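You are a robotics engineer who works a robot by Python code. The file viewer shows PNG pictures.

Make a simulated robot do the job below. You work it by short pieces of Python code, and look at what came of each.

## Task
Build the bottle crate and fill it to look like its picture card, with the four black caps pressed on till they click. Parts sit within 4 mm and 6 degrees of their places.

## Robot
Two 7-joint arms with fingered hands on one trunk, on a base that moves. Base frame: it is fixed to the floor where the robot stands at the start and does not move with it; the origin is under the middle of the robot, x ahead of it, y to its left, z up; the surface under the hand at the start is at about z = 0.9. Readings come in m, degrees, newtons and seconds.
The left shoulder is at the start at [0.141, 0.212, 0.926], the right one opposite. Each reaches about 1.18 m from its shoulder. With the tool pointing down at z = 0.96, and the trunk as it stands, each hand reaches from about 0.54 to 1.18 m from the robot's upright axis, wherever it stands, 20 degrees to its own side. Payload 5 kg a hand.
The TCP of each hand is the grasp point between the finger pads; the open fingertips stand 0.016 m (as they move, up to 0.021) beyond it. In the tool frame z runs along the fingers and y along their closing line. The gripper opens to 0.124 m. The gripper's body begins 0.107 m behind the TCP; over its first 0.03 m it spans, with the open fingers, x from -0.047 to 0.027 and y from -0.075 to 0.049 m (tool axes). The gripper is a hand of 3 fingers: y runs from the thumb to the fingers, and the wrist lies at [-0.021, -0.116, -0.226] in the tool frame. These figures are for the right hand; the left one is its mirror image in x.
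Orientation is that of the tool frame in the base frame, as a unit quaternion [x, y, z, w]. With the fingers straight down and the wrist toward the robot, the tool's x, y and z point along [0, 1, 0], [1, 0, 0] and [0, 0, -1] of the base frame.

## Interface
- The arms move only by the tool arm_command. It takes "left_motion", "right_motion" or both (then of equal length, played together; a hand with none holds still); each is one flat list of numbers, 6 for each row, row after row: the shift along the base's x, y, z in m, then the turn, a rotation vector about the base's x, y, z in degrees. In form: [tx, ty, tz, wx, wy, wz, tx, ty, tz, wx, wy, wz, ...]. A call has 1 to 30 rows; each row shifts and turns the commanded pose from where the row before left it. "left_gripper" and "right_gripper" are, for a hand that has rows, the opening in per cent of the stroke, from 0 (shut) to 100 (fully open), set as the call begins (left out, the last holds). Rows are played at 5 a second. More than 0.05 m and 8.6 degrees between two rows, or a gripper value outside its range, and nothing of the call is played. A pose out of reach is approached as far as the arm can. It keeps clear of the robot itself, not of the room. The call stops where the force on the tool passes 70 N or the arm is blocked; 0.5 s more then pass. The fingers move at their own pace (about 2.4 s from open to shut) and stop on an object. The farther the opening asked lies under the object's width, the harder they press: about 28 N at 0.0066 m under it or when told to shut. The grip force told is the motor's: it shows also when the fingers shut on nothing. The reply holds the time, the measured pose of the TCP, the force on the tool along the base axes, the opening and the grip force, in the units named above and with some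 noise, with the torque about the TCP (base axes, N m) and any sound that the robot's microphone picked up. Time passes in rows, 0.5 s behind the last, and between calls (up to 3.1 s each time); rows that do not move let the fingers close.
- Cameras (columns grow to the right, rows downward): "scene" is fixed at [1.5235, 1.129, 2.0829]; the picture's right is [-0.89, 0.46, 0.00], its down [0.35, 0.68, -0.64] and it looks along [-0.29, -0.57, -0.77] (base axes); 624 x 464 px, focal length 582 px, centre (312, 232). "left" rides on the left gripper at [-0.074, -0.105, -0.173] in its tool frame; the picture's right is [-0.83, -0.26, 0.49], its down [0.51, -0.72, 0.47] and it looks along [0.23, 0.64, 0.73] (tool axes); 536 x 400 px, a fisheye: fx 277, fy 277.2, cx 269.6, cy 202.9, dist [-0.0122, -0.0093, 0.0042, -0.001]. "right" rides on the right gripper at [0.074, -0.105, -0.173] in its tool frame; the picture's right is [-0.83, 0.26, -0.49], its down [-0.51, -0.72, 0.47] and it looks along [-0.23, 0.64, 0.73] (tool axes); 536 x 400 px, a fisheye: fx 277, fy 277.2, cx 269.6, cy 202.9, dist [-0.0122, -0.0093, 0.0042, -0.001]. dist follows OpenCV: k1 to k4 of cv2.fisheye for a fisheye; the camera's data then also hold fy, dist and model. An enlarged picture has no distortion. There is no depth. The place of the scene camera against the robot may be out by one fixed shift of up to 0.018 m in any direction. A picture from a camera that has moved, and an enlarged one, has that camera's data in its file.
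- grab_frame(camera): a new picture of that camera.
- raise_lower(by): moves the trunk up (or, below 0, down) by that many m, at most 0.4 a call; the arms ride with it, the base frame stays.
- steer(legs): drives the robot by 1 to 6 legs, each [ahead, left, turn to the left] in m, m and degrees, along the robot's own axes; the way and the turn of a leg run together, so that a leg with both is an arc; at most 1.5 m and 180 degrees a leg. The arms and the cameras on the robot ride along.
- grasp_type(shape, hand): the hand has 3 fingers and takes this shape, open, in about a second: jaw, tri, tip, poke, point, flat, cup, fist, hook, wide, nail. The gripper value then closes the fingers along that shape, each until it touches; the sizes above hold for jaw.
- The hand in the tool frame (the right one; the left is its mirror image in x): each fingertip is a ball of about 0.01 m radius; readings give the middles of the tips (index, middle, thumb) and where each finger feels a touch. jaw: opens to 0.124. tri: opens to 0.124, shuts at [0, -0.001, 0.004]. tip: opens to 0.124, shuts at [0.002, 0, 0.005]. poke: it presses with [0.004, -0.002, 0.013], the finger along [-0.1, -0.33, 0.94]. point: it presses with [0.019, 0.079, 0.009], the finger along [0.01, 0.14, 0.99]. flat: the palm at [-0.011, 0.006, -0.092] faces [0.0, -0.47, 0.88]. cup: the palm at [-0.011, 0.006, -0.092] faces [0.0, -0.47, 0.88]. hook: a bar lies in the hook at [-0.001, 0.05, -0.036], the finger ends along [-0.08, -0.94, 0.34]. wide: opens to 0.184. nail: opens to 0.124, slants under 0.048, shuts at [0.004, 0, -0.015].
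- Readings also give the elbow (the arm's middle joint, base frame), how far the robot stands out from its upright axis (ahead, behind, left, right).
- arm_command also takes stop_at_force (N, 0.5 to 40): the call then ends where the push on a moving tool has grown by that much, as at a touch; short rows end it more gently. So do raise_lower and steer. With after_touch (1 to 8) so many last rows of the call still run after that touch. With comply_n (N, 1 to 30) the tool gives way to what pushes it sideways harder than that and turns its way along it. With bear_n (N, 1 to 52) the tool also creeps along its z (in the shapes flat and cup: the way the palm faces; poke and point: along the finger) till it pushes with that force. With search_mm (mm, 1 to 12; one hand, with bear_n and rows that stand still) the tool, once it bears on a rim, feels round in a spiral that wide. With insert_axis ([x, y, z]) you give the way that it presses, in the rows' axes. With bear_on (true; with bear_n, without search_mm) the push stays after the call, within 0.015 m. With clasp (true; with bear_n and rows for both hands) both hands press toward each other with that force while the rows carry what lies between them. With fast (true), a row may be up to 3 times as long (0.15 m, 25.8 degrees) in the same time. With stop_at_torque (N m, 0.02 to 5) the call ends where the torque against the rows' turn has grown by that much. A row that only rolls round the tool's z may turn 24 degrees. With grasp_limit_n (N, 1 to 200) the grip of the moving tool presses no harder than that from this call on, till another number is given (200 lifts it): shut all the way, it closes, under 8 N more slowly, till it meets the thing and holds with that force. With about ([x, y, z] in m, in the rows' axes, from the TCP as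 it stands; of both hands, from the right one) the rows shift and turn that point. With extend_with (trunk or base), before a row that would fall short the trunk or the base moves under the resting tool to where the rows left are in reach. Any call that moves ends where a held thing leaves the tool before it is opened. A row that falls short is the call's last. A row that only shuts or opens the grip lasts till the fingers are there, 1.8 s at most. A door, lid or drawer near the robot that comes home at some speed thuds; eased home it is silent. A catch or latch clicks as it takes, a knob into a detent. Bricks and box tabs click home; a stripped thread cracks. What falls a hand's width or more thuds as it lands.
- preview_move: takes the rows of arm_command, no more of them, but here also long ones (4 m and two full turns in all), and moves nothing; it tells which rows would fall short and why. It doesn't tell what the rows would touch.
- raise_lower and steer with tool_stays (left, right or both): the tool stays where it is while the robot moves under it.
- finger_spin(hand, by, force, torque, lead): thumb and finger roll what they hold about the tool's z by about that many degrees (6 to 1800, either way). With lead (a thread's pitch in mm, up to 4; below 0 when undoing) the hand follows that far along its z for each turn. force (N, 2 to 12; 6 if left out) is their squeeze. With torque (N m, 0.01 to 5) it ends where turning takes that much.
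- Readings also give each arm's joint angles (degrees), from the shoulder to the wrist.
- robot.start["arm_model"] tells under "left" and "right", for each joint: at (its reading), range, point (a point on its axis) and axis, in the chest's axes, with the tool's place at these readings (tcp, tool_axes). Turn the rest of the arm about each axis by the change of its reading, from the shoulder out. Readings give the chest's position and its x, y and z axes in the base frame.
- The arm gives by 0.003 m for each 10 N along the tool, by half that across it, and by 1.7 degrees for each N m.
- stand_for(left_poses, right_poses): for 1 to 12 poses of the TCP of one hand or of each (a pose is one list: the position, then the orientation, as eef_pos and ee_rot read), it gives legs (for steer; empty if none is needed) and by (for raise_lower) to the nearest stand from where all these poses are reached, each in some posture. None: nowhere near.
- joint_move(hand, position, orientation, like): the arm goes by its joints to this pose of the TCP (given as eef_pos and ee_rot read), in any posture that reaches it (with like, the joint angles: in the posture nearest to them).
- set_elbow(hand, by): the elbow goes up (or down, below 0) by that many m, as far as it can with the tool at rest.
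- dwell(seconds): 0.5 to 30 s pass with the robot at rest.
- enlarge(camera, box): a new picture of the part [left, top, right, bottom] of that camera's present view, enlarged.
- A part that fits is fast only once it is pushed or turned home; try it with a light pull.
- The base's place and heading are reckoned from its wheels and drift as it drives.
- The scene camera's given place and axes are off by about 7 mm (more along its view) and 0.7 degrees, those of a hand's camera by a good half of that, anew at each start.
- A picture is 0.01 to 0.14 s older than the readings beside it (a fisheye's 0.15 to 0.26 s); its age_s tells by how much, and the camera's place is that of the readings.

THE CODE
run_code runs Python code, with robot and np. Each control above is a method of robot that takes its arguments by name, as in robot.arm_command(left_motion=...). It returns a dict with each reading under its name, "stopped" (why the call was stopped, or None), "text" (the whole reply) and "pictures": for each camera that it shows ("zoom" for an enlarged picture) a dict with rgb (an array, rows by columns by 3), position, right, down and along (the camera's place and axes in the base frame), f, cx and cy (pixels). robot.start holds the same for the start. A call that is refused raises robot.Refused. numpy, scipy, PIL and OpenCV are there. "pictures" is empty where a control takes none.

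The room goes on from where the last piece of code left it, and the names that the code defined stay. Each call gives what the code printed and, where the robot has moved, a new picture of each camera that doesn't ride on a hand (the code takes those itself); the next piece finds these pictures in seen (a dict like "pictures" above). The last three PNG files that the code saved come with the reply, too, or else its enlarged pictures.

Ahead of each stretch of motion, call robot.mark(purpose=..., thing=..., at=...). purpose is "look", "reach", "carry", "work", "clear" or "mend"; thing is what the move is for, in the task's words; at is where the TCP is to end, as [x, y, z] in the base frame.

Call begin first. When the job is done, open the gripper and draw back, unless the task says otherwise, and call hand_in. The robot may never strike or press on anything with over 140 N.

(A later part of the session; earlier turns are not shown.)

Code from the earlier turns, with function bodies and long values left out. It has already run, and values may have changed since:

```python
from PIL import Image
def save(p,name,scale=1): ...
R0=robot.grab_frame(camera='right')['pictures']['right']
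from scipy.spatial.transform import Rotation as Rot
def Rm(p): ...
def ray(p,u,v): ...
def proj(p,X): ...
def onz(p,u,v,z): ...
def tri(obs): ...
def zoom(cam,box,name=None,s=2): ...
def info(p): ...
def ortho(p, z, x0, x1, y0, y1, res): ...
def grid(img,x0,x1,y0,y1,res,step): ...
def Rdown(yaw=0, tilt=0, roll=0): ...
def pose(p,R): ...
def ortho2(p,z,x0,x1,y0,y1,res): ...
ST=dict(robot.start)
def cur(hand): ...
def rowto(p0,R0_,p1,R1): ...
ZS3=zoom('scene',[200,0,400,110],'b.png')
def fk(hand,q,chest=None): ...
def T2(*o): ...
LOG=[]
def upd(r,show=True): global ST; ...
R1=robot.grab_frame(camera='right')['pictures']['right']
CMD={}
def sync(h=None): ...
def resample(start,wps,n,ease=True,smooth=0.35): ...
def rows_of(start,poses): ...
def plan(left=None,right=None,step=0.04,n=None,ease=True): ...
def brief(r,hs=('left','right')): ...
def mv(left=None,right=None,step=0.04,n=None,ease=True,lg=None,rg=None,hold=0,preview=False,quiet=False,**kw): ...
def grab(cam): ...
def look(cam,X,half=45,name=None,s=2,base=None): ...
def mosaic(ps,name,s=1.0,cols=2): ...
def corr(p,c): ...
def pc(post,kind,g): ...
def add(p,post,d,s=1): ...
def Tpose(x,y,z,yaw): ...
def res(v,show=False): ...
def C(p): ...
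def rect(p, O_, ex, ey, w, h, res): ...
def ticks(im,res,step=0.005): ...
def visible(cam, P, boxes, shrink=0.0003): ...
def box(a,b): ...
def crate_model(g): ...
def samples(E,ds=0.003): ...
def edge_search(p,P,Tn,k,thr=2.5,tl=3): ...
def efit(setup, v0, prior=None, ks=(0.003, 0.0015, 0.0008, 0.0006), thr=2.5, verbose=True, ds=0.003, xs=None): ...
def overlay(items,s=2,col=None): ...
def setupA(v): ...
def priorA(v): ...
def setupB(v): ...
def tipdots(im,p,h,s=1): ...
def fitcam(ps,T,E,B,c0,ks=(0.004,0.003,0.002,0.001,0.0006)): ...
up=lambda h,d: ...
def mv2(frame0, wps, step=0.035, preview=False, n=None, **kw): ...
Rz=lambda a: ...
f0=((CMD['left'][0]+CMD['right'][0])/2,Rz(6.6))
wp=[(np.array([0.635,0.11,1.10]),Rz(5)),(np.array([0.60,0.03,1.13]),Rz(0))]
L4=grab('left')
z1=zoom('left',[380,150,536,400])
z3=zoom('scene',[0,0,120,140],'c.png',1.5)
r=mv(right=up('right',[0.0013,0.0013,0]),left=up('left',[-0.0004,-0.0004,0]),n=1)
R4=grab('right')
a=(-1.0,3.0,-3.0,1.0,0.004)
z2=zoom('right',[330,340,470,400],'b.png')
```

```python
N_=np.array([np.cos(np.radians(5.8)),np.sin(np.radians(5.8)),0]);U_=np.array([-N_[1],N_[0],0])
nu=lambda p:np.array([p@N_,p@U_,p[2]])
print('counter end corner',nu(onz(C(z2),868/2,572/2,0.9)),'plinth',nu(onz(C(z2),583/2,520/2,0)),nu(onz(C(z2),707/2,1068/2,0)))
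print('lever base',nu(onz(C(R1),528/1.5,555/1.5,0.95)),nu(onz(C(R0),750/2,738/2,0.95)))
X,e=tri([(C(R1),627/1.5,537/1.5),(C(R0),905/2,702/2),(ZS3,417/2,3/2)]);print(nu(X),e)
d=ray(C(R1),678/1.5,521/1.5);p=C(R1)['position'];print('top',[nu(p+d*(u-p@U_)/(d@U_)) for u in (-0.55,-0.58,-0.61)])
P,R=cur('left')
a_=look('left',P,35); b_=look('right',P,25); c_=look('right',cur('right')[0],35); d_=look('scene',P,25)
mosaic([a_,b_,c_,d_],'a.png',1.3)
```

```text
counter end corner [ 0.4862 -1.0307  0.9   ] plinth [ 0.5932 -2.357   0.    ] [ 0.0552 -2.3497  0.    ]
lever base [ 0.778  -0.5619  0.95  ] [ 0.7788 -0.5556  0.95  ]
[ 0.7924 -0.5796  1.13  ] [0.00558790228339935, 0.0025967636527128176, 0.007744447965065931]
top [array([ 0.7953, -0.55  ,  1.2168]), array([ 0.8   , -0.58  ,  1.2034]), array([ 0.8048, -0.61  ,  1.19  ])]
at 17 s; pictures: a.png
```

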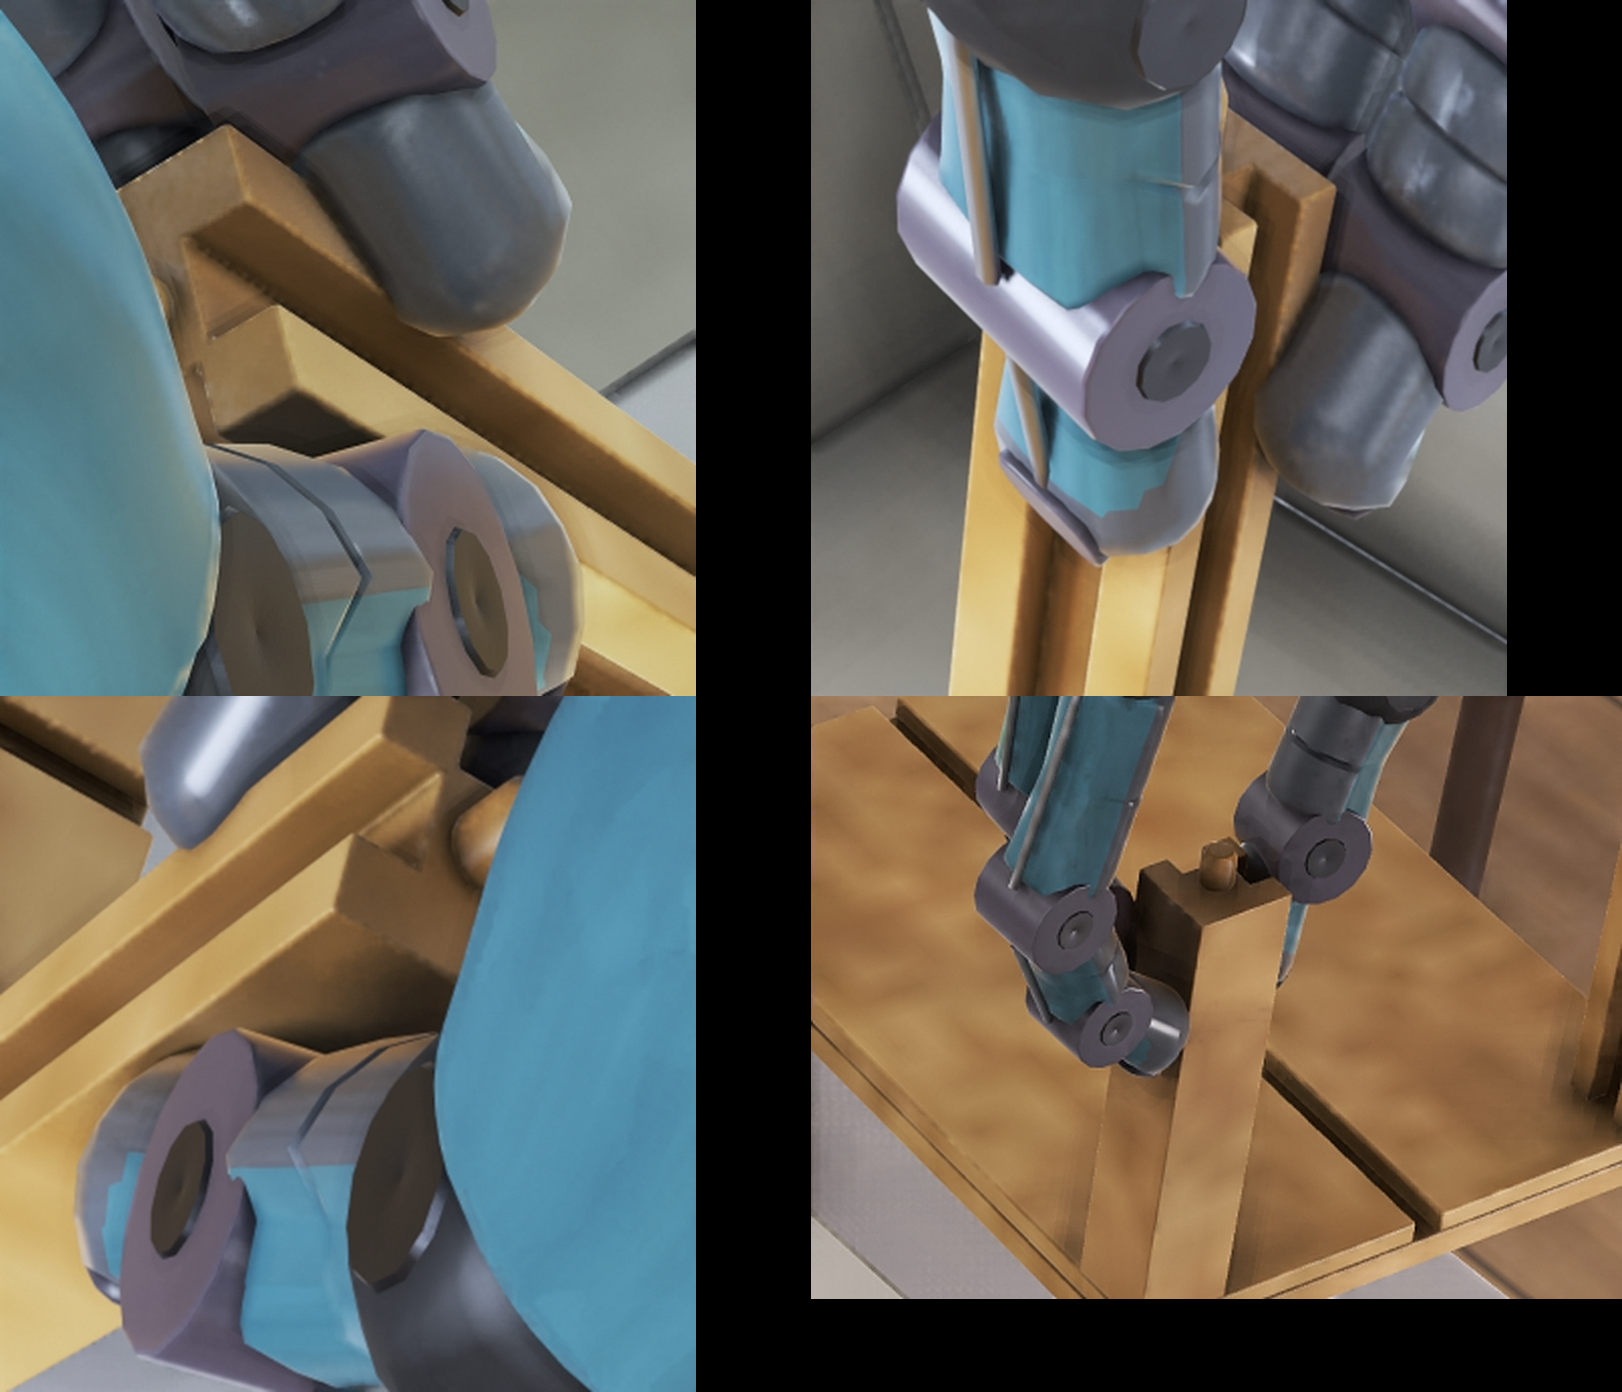

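```python
def where():
    x,y,h=ST['robot x, y, heading']; print('robot n,u,head',nu(np.array([x,y,0]))[:2],h-5.8, 'out',ST['stands out'])
robot.mark(purpose='carry',thing='crate base',at=[1.455,0.25,1.0])
r=upd(robot.steer(legs=[[0.013,-1.05,5.8]]),False);brief(r);where()
L5=grab('left');R5=grab('right');mosaic([L5,R5],'a.png',1.5)
```

```text
t=26.2 stopped=None
 left p=[0.713, -0.9017, 1.1314] F=[-3.3, -3.7, -2.1] T=[-0.07, 0.03, -0.19] w=0.0146 g=20.0 q=[86.8, 41.9, -48.5, 123.4, 49.1, -103.6, 58.7] elb=[0.4326, -0.535, 1.1393]
 right p=[0.5862, -1.1087, 1.131] F=[3.4, 3.9, -2.4] T=[0.0, -0.02, -0.04] w=0.0176 g=19.8 q=[106.8, 44.6, -71.5, 140.6, 59.8, -103.2, 87.1] elb=[0.5025, -1.5718, 1.2559]
  * left_touch: [[-0.0036, 0.0114, 0.0054], [0.0161, 0.0111, 0.0048], [0.0004, -0.0132, 0.0032]]
  * right_touch: [[0.0067, 0.0129, 0.0051], [-0.0136, 0.0131, 0.0041], [-0.0002, -0.011, 0.0036]]
robot n,u,head [-0.0571 -1.0685] -2.5999999999999996 out [0.737, 0.26, 0.604, 0.609]
at 26 s; pictures: scene, a.png
```

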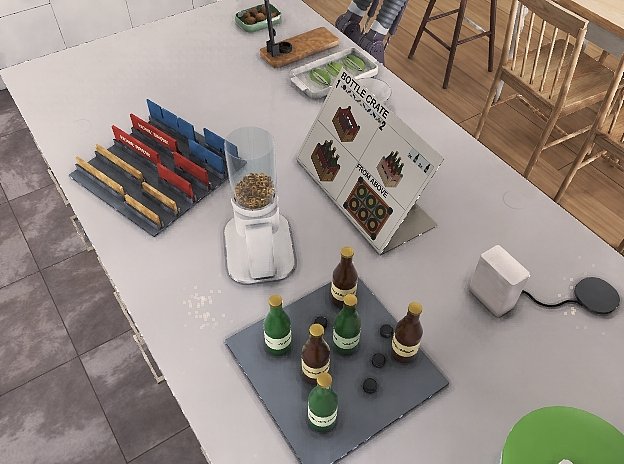

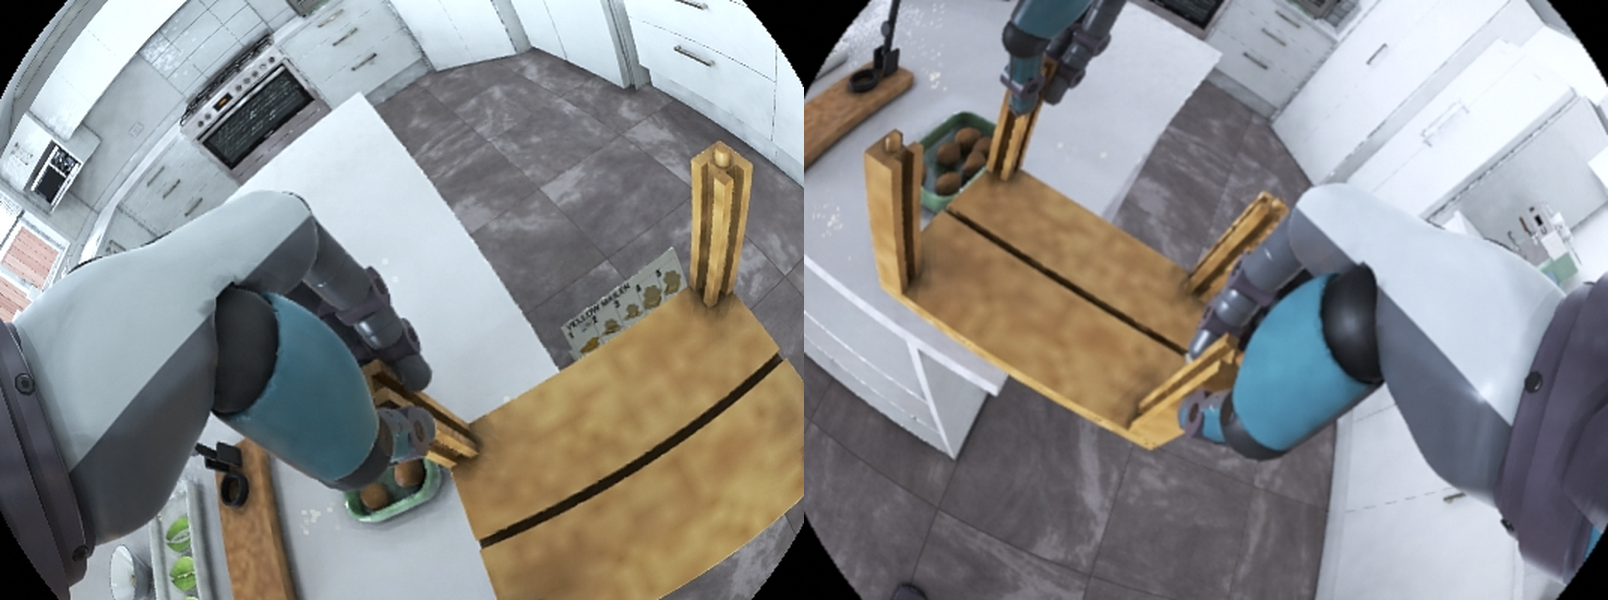

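```python
L5=grab('left');R5=grab('right');L5['cam']='left';R5['cam']='right'
z5=zoom('left',[360,150,480,260],'a.png');z5['cam']='left'
a=(-0.5,3.5,-3.0,0.0,0.004)
Image.fromarray(np.hstack([grid(ortho2(C(L5),0.0,*a),*a,0.25),grid(ortho2(C(R5),0.0,*a),*a,0.25)])).save('b.png')
z6=zoom('right',[180,90,330,240],'c.png');z6['cam']='right'
```

```text
at 26 s; pictures: a.png, b.png, c.png
```

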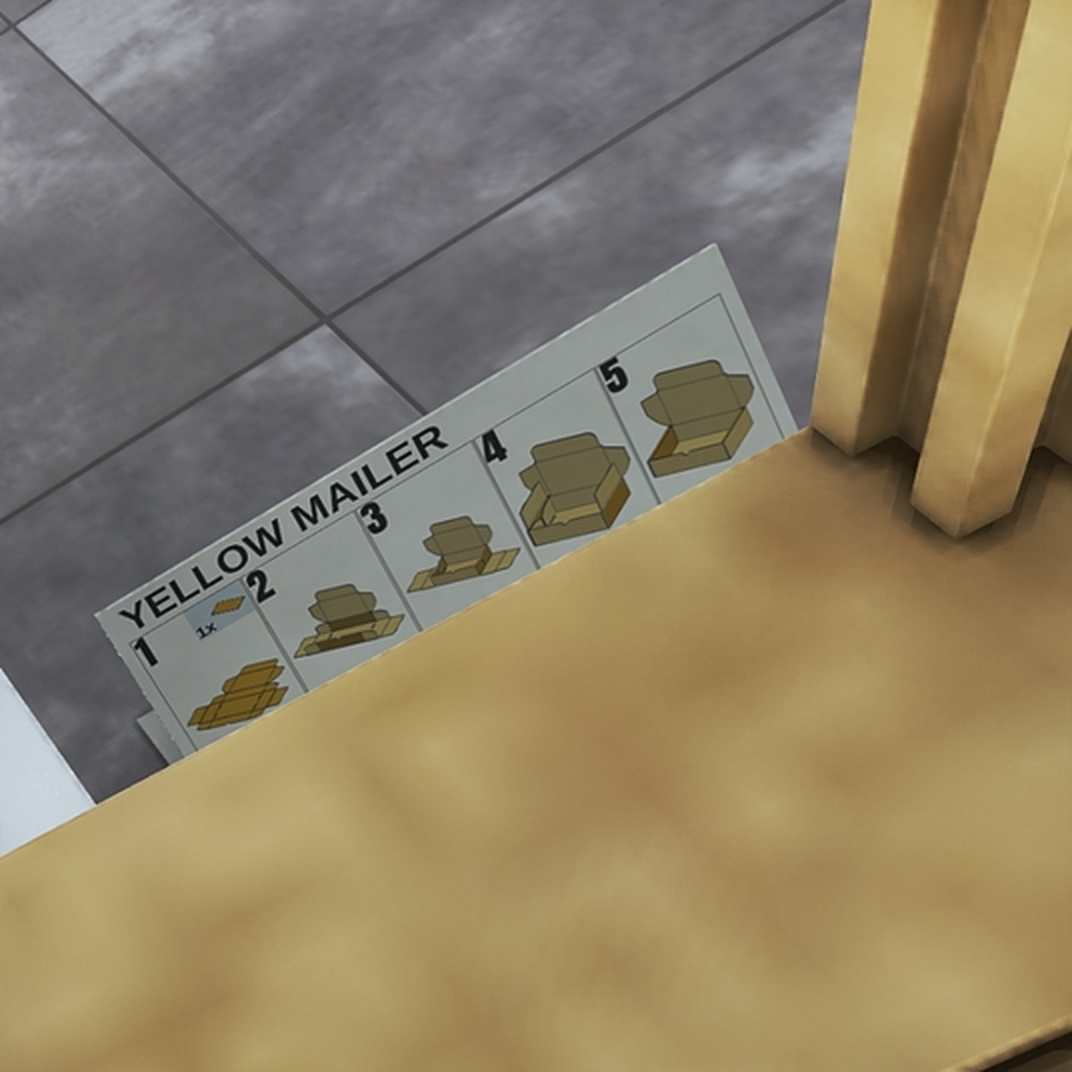

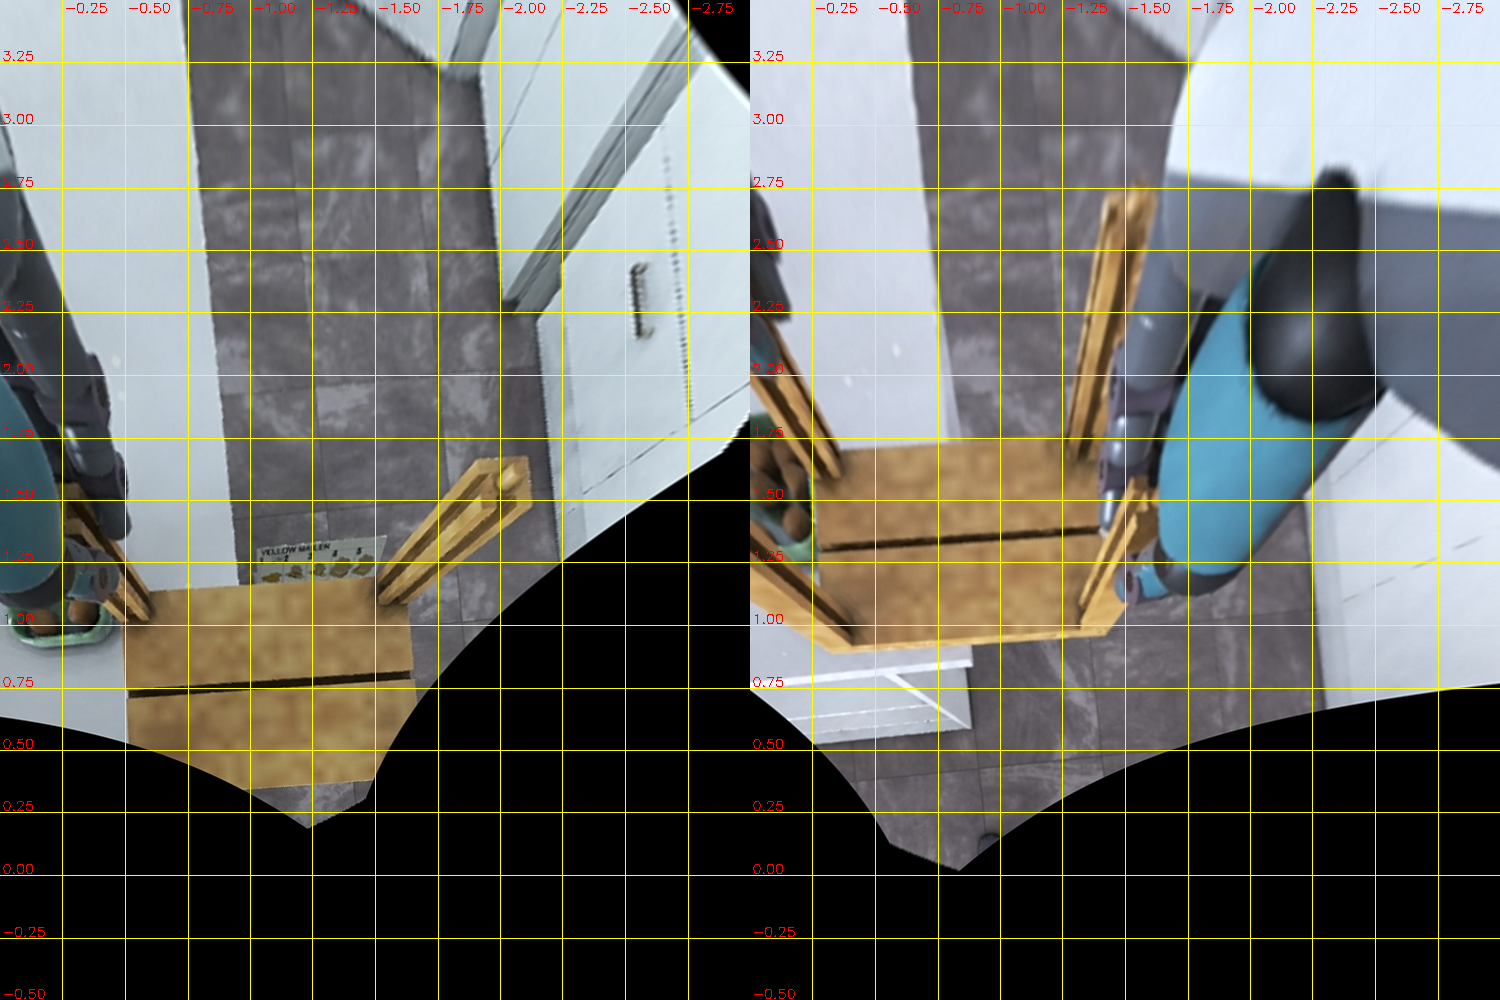

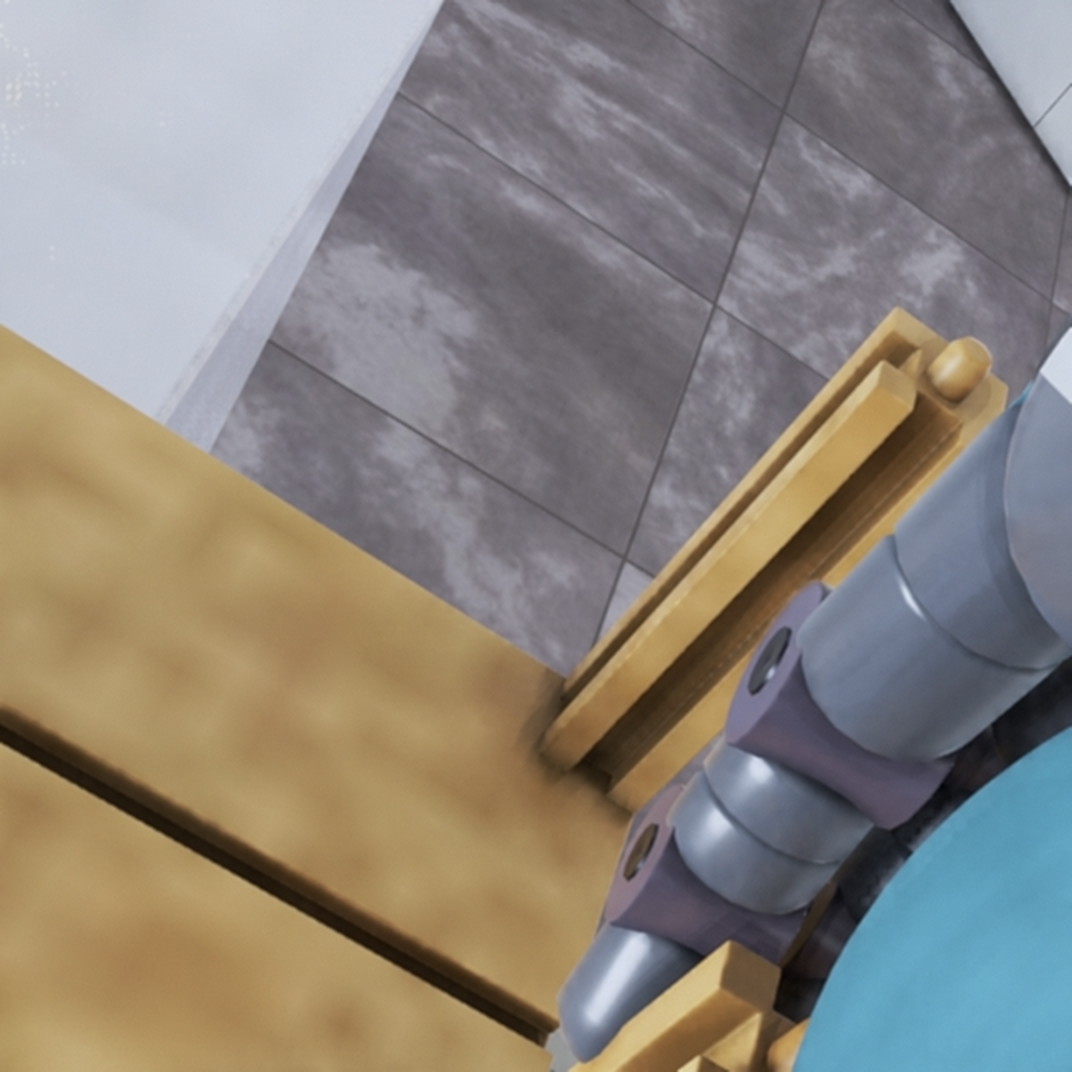

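```python
def leg(p0,p1):
    # poses (n,u,heading deg) in the room frame
    th=np.radians(p1[2]-p0[2]); c,s_=np.cos(np.radians(p0[2])),np.sin(np.radians(p0[2]))
    d=np.array([[c,s_],[-s_,c]])@(np.array(p1[:2])-p0[:2])
    V=np.eye(2) if abs(th)<1e-6 else np.array([[np.sin(th),-(1-np.cos(th))],[1-np.cos(th),np.sin(th)]])/th
    v=np.linalg.solve(V,d); return [float(v[0]),float(v[1]),float(np.degrees(th))]
def rp():
    x,y,h=ST['robot x, y, heading']; q=nu(np.array([x,y,0])); h=(h-5.8+90)%360-90; return np.array([q[0],q[1],h])
print('card corner',nu(onz(C(z5),716/2,243/2,0.27)),nu(onz(C(z5),95/2,613/2,0.27)))
l=leg(rp(),[0.42,-1.85,90]);print(l)
r=upd(robot.steer(legs=[l]),False);brief(r);where()
L5=grab('left');R5=grab('right');L5['cam']='left';R5['cam']='right';mosaic([L5,R5],'a.png',1.5)
a=(-0.5,2.5,-2.75,0.0,0.0035)
Image.fromarray(np.hstack([grid(ortho2(C(L5),0.0,*a),*a,0.25),grid(ortho2(C(R5),0.0,*a),*a,0.25)])).save('b.png')
```

```text
card corner [ 1.0501 -1.5466  0.27  ] [ 1.0529 -1.13    0.27  ]
[-0.2179767991438545, -0.9999245265751501, 92.6]
t=35.5 stopped=None
 left p=[0.4317, -1.1357, 1.1324] F=[2.5, -2.4, -2.8] T=[-0.01, -0.03, -0.25] w=0.0146 g=20.2 q=[86.7, 41.9, -48.3, 123.4, 49.4, -103.4, 58.4] elb=[0.062, -1.4153, 1.1429]
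 right p=[0.636, -1.2636, 1.1331] F=[-1.5, 1.9, -2.5] T=[-0.01, 0.02, -0.07] w=0.0175 g=19.8 q=[106.9, 44.6, -71.5, 140.5, 59.8, -103.2, 87.0] elb=[1.0947, -1.3495, 1.2539]
  * left_touch: [[-0.0017, 0.0097, 0.0065], [0.0158, 0.0105, 0.0049], [-0.0004, -0.0122, 0.0032]]
  * right_touch: [[0.0064, 0.0131, 0.0045], [-0.0137, 0.0126, 0.0045], [-0.0002, -0.0112, 0.0044]]
  * cut short: leg 1
robot n,u,head [ 0.4047 -1.8477] 86.8 out [0.736, 0.26, 0.604, 0.609]
at 36 s; pictures: scene, a.png, b.png
```

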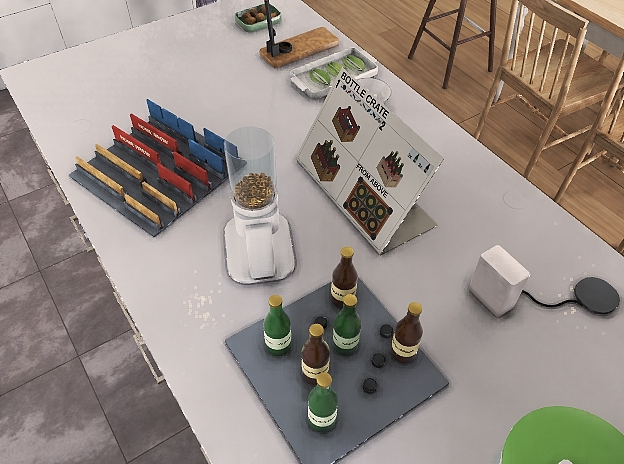

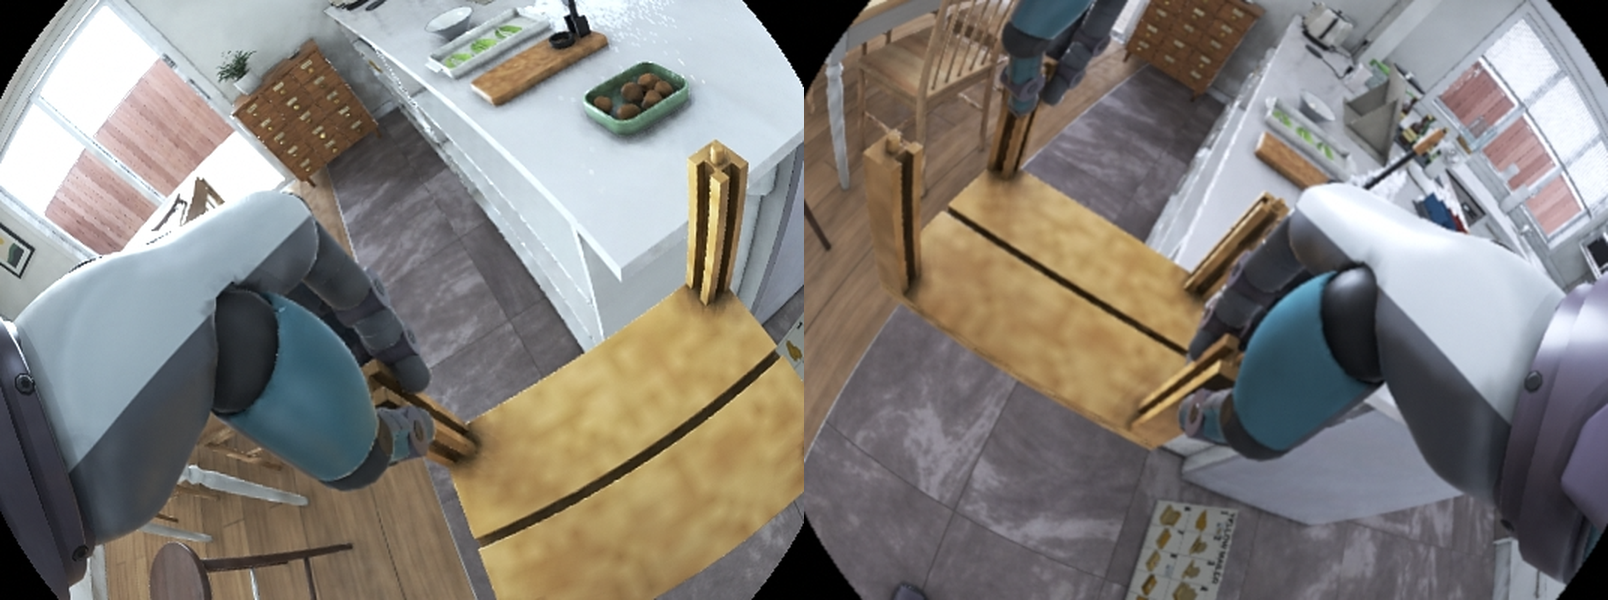

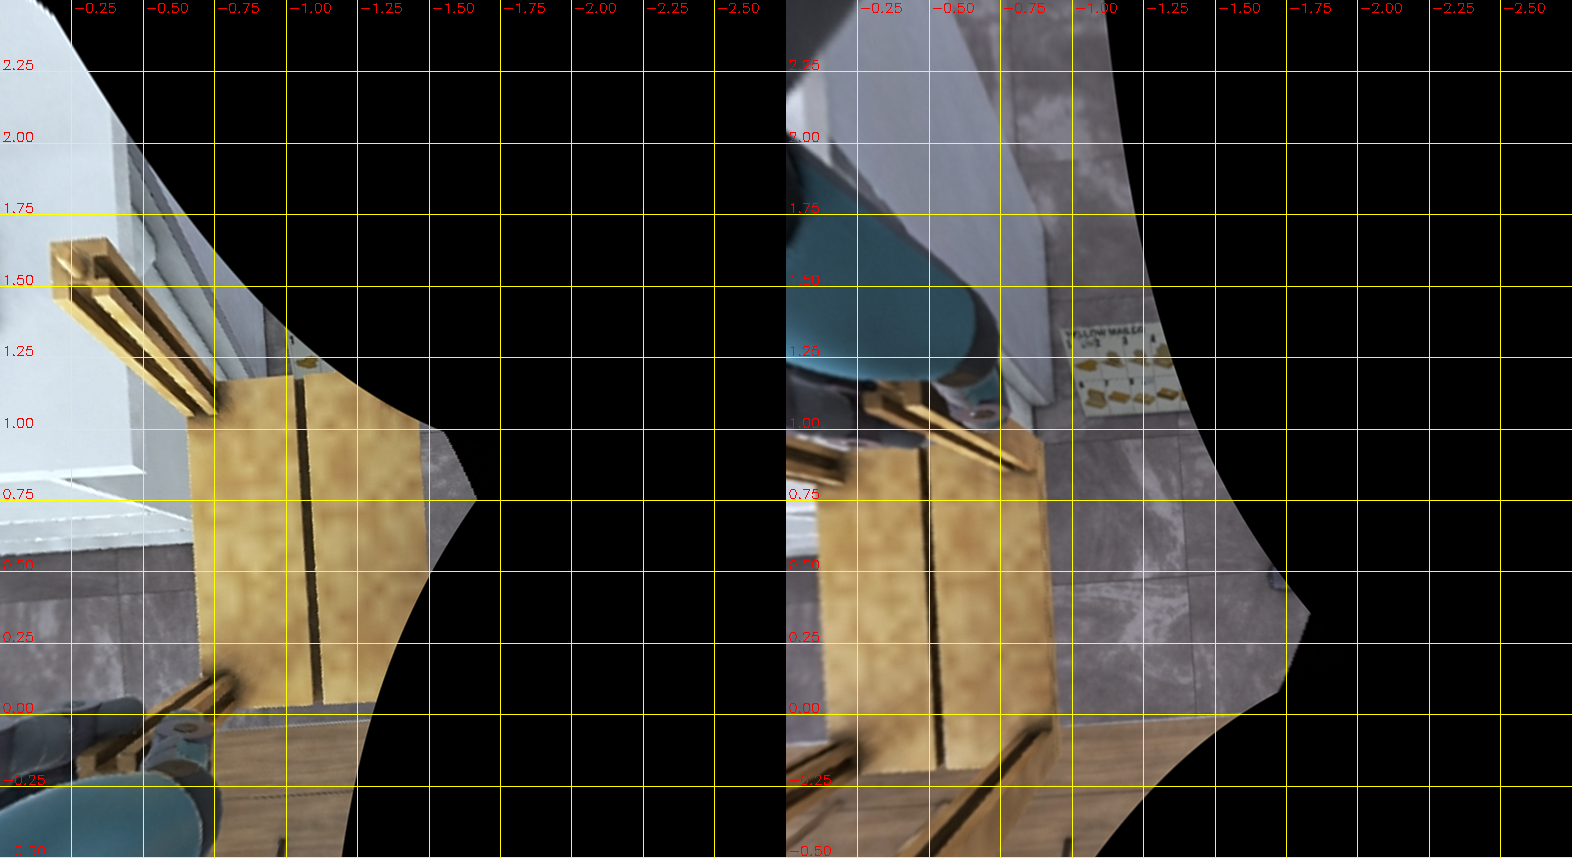

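```python
print(LOG[-1]['text'])
z7=zoom('right',[60,330,400,400],'a.png');z7['cam']='right'
z8=zoom('right',[180,380,420,400]);z8['cam']='right'
z9=zoom('left',[440,200,536,400],'c.png');z9['cam']='left'
a=(-0.5,2.5,-2.75,-0.5,0.003)
Image.fromarray(np.hstack([grid(ortho2(C(z7),0.0,*a),*a,0.25),grid(ortho2(C(z9),0.0,*a),*a,0.25)])).save('b.png')
```

```text
t: 35.5
left_eef_pos: [0.4317, -1.1357, 1.1324]
left_ee_rot: [-0.014, 1.0, 0.002, 0.003]
left_force: [2.5, -2.4, -2.8]
left_torque: [-0.01, -0.03, -0.25]
left_width: 0.0146
left_grip_force: 20.2
left_shape: jaw
left_fingertips: [[-0.0084, 0.0103, 0.0029], [0.0163, 0.0179, 0.0051], [0.0001, -0.0167, 0.0021]]
left_touch: [[-0.0017, 0.0097, 0.0065], [0.0158, 0.0105, 0.0049], [-0.0004, -0.0122, 0.0032]]
left_joint angles: [86.7, 41.9, -48.3, 123.4, 49.4, -103.4, 58.4]
left_elbow: [0.062, -1.4153, 1.1429]
right_eef_pos: [0.636, -1.2636, 1.1331]
right_ee_rot: [-0.025, 1.0, 0.004, -0.001]
right_force: [-1.5, 1.9, -2.5]
right_torque: [-0.01, 0.02, -0.07]
right_width: 0.0175
right_grip_force: 19.8
right_shape: jaw
right_fingertips: [[0.0069, 0.019, 0.0054], [-0.0161, 0.0198, 0.005], [0.0005, -0.0192, 0.0029]]
right_touch: [[0.0064, 0.0131, 0.0045], [-0.0137, 0.0126, 0.0045], [-0.0002, -0.0112, 0.0044]]
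right_joint angles: [106.9, 44.6, -71.5, 140.5, 59.8, -103.2, 87.0]
right_elbow: [1.0947, -1.3495, 1.2539]
trunk travel left (down, up): [-0.475, 0.089]
robot x, y, heading: [0.5893, -1.7973, 92.6]
stands out: [0.736, 0.26, 0.604, 0.609]
chest position: [0.5911, -1.7548, 1.2911]
chest axes: [[-0.0427, 0.9197, -0.3903], [-0.9989, -0.0463, 0.0002], [-0.0179, 0.3899, 0.9207]]
cut short: leg 1
at 36 s; pictures: a.png, c.png, b.png
```

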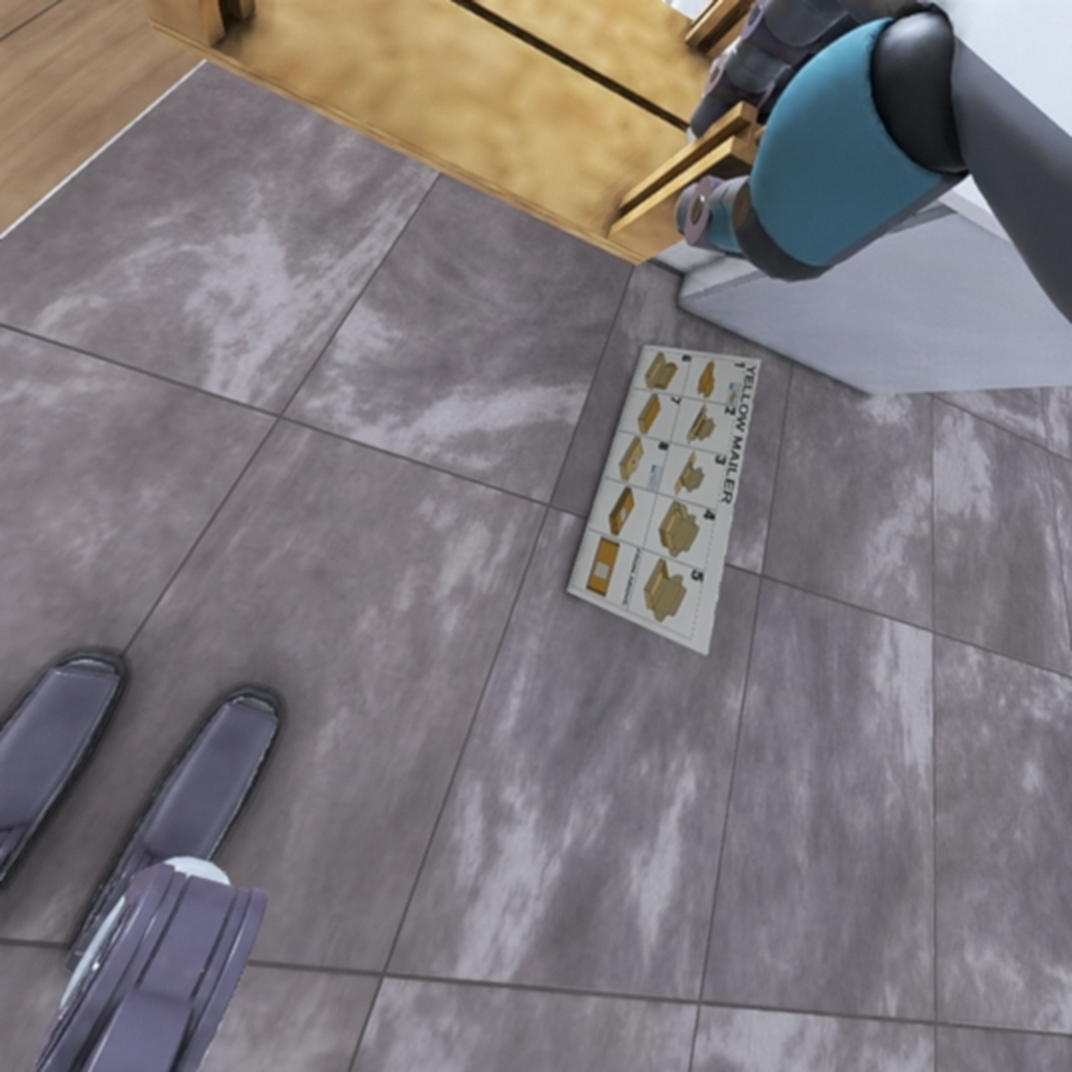

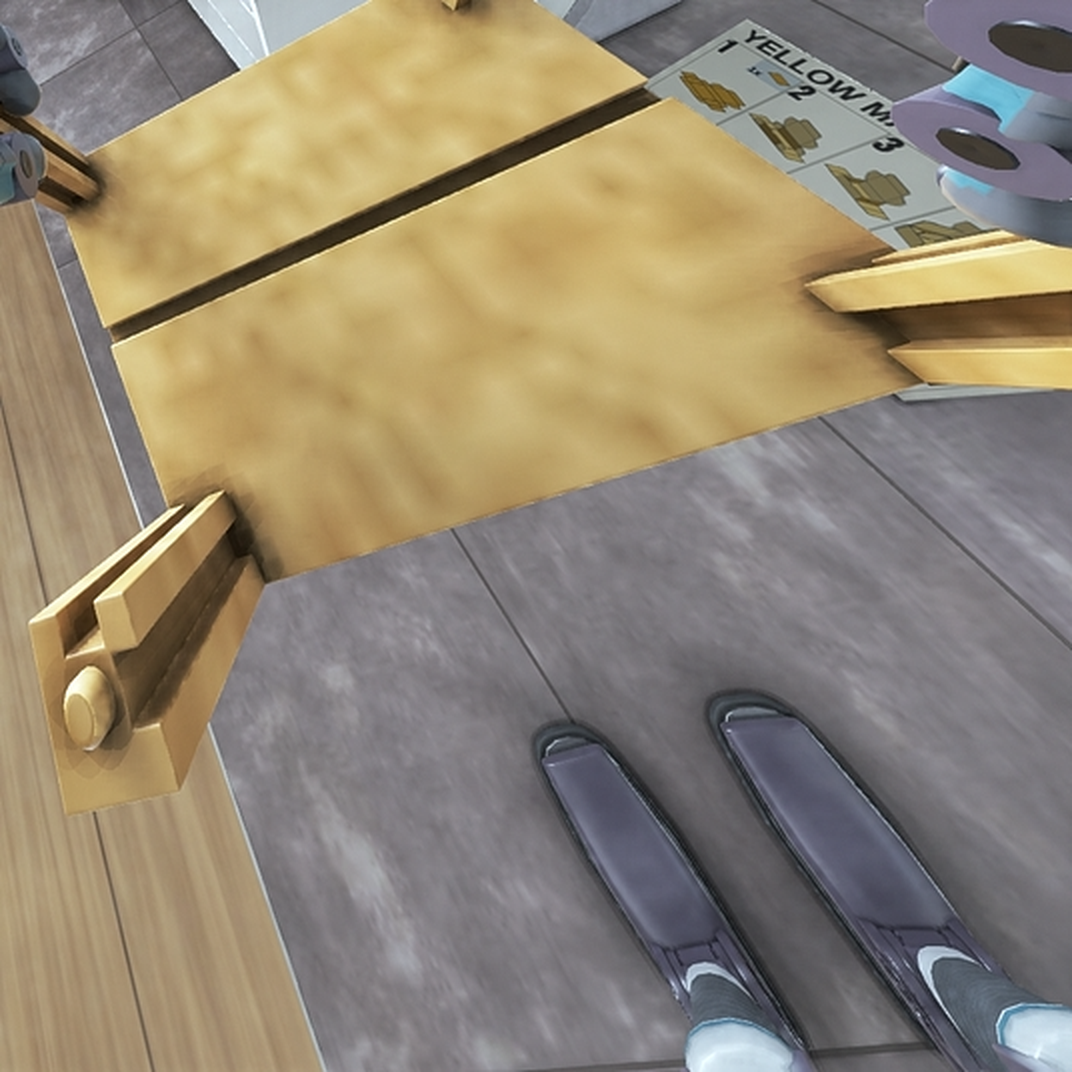

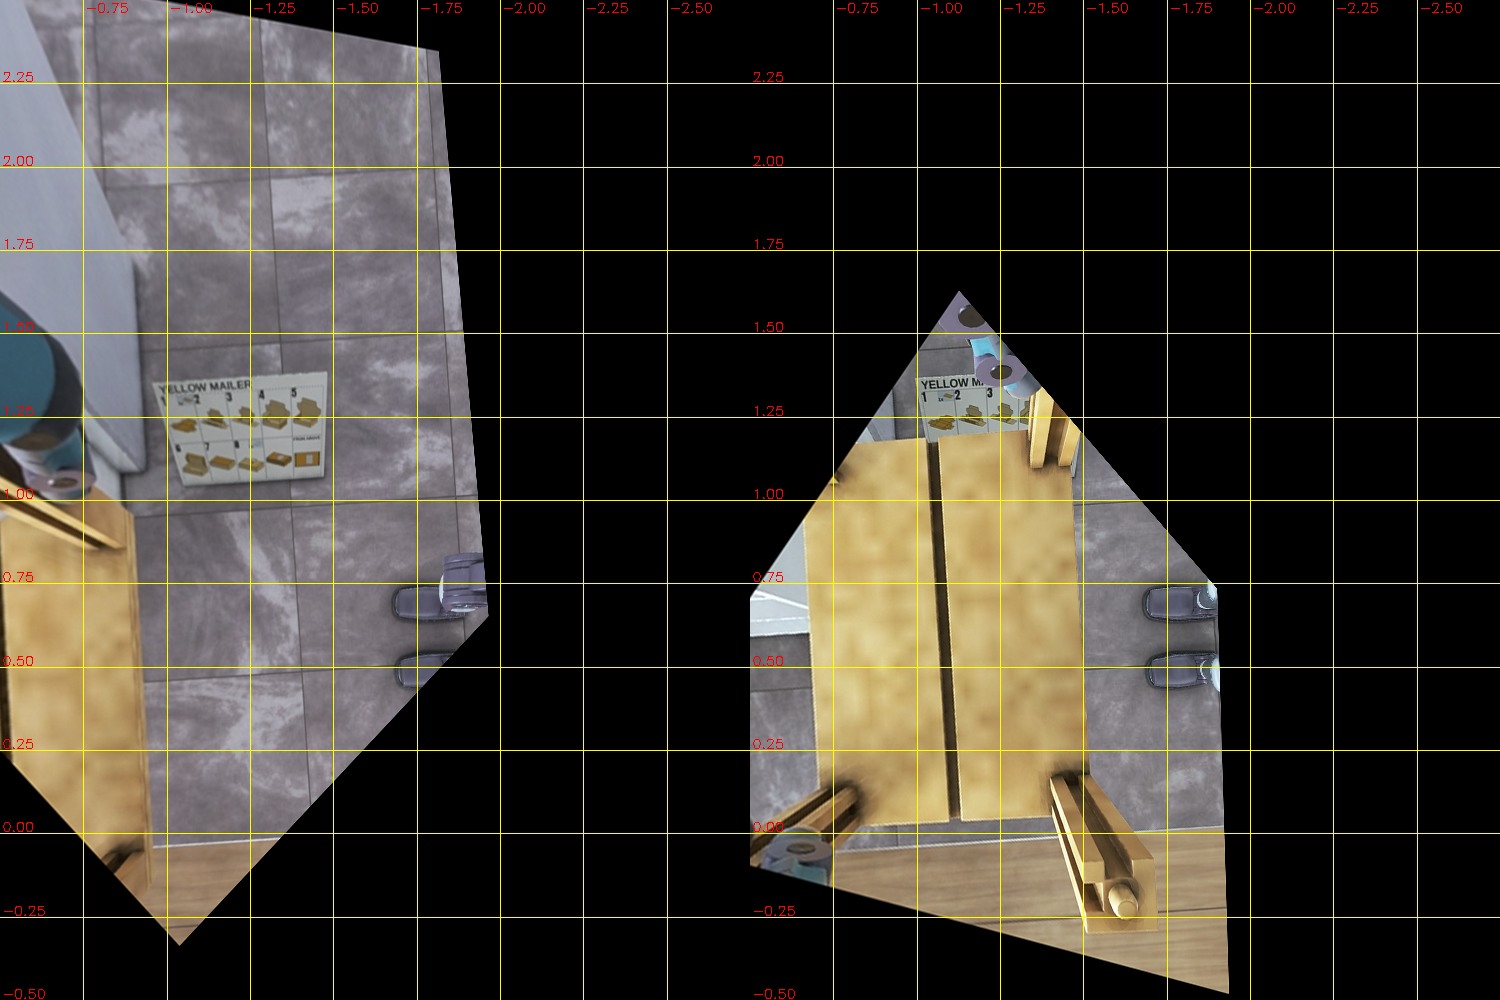

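```python
p0=rp(); p1=np.array([1.52,-1.81,92]); p2=np.array([2.2,-1.1,182])
legs=[leg(p0,p1),leg(p1,p2)];print(legs)
r=upd(robot.steer(legs=legs),False);brief(r);where();print(rp())
L5=grab('left');R5=grab('right');L5['cam']='left';R5['cam']='right';mosaic([L5,R5],'a.png',1.5)
z7=zoom('right',[60,330,400,400]);z7['cam']='right'
a=(0.5,3.25,-2.0,1.5,0.0045)
Image.fromarray(np.hstack([grid(ortho2(C(z7),0.0,*a),*a,0.25),grid(ortho2(C(R5),0.0,*a),*a,0.25)])).save('b.png')
```

```text
[[0.04934609839864507, -1.11527257166721, 5.199999999999989], [-0.014552309251247592, -1.0918607108977156, 90.0]]
t=54.7 stopped=None
 left p=[1.6604, -1.0763, 1.1315] F=[0.6, -0.4, -3.0] T=[0.02, 0.0, -0.2] w=0.0147 g=20.6 q=[86.7, 42.0, -48.2, 123.5, 49.5, -103.1, 58.1] elb=[1.9563, -1.4347, 1.1415]
 right p=[1.7781, -0.8676, 1.1322] F=[-1.4, 0.2, -2.8] T=[-0.02, -0.03, -0.07] w=0.0179 g=20.3 q=[106.9, 44.6, -71.5, 140.4, 59.9, -103.3, 87.0] elb=[1.8431, -0.4075, 1.2572]
  * left_touch: [[-0.0022, 0.0097, 0.0045], [0.0154, 0.0115, 0.0053], [0.0005, -0.0107, 0.0031]]
  * right_touch: [[0.0084, 0.0123, 0.005], [-0.0134, 0.0134, 0.0037], [-0.0004, -0.0113, 0.0042]]
  * cut short: leg 2
robot n,u,head [ 2.2129 -1.121 ] -180.5 out [0.736, 0.26, 0.604, 0.61]
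[  2.2129  -1.121  179.5   ]
at 55 s; pictures: scene, a.png, b.png
```

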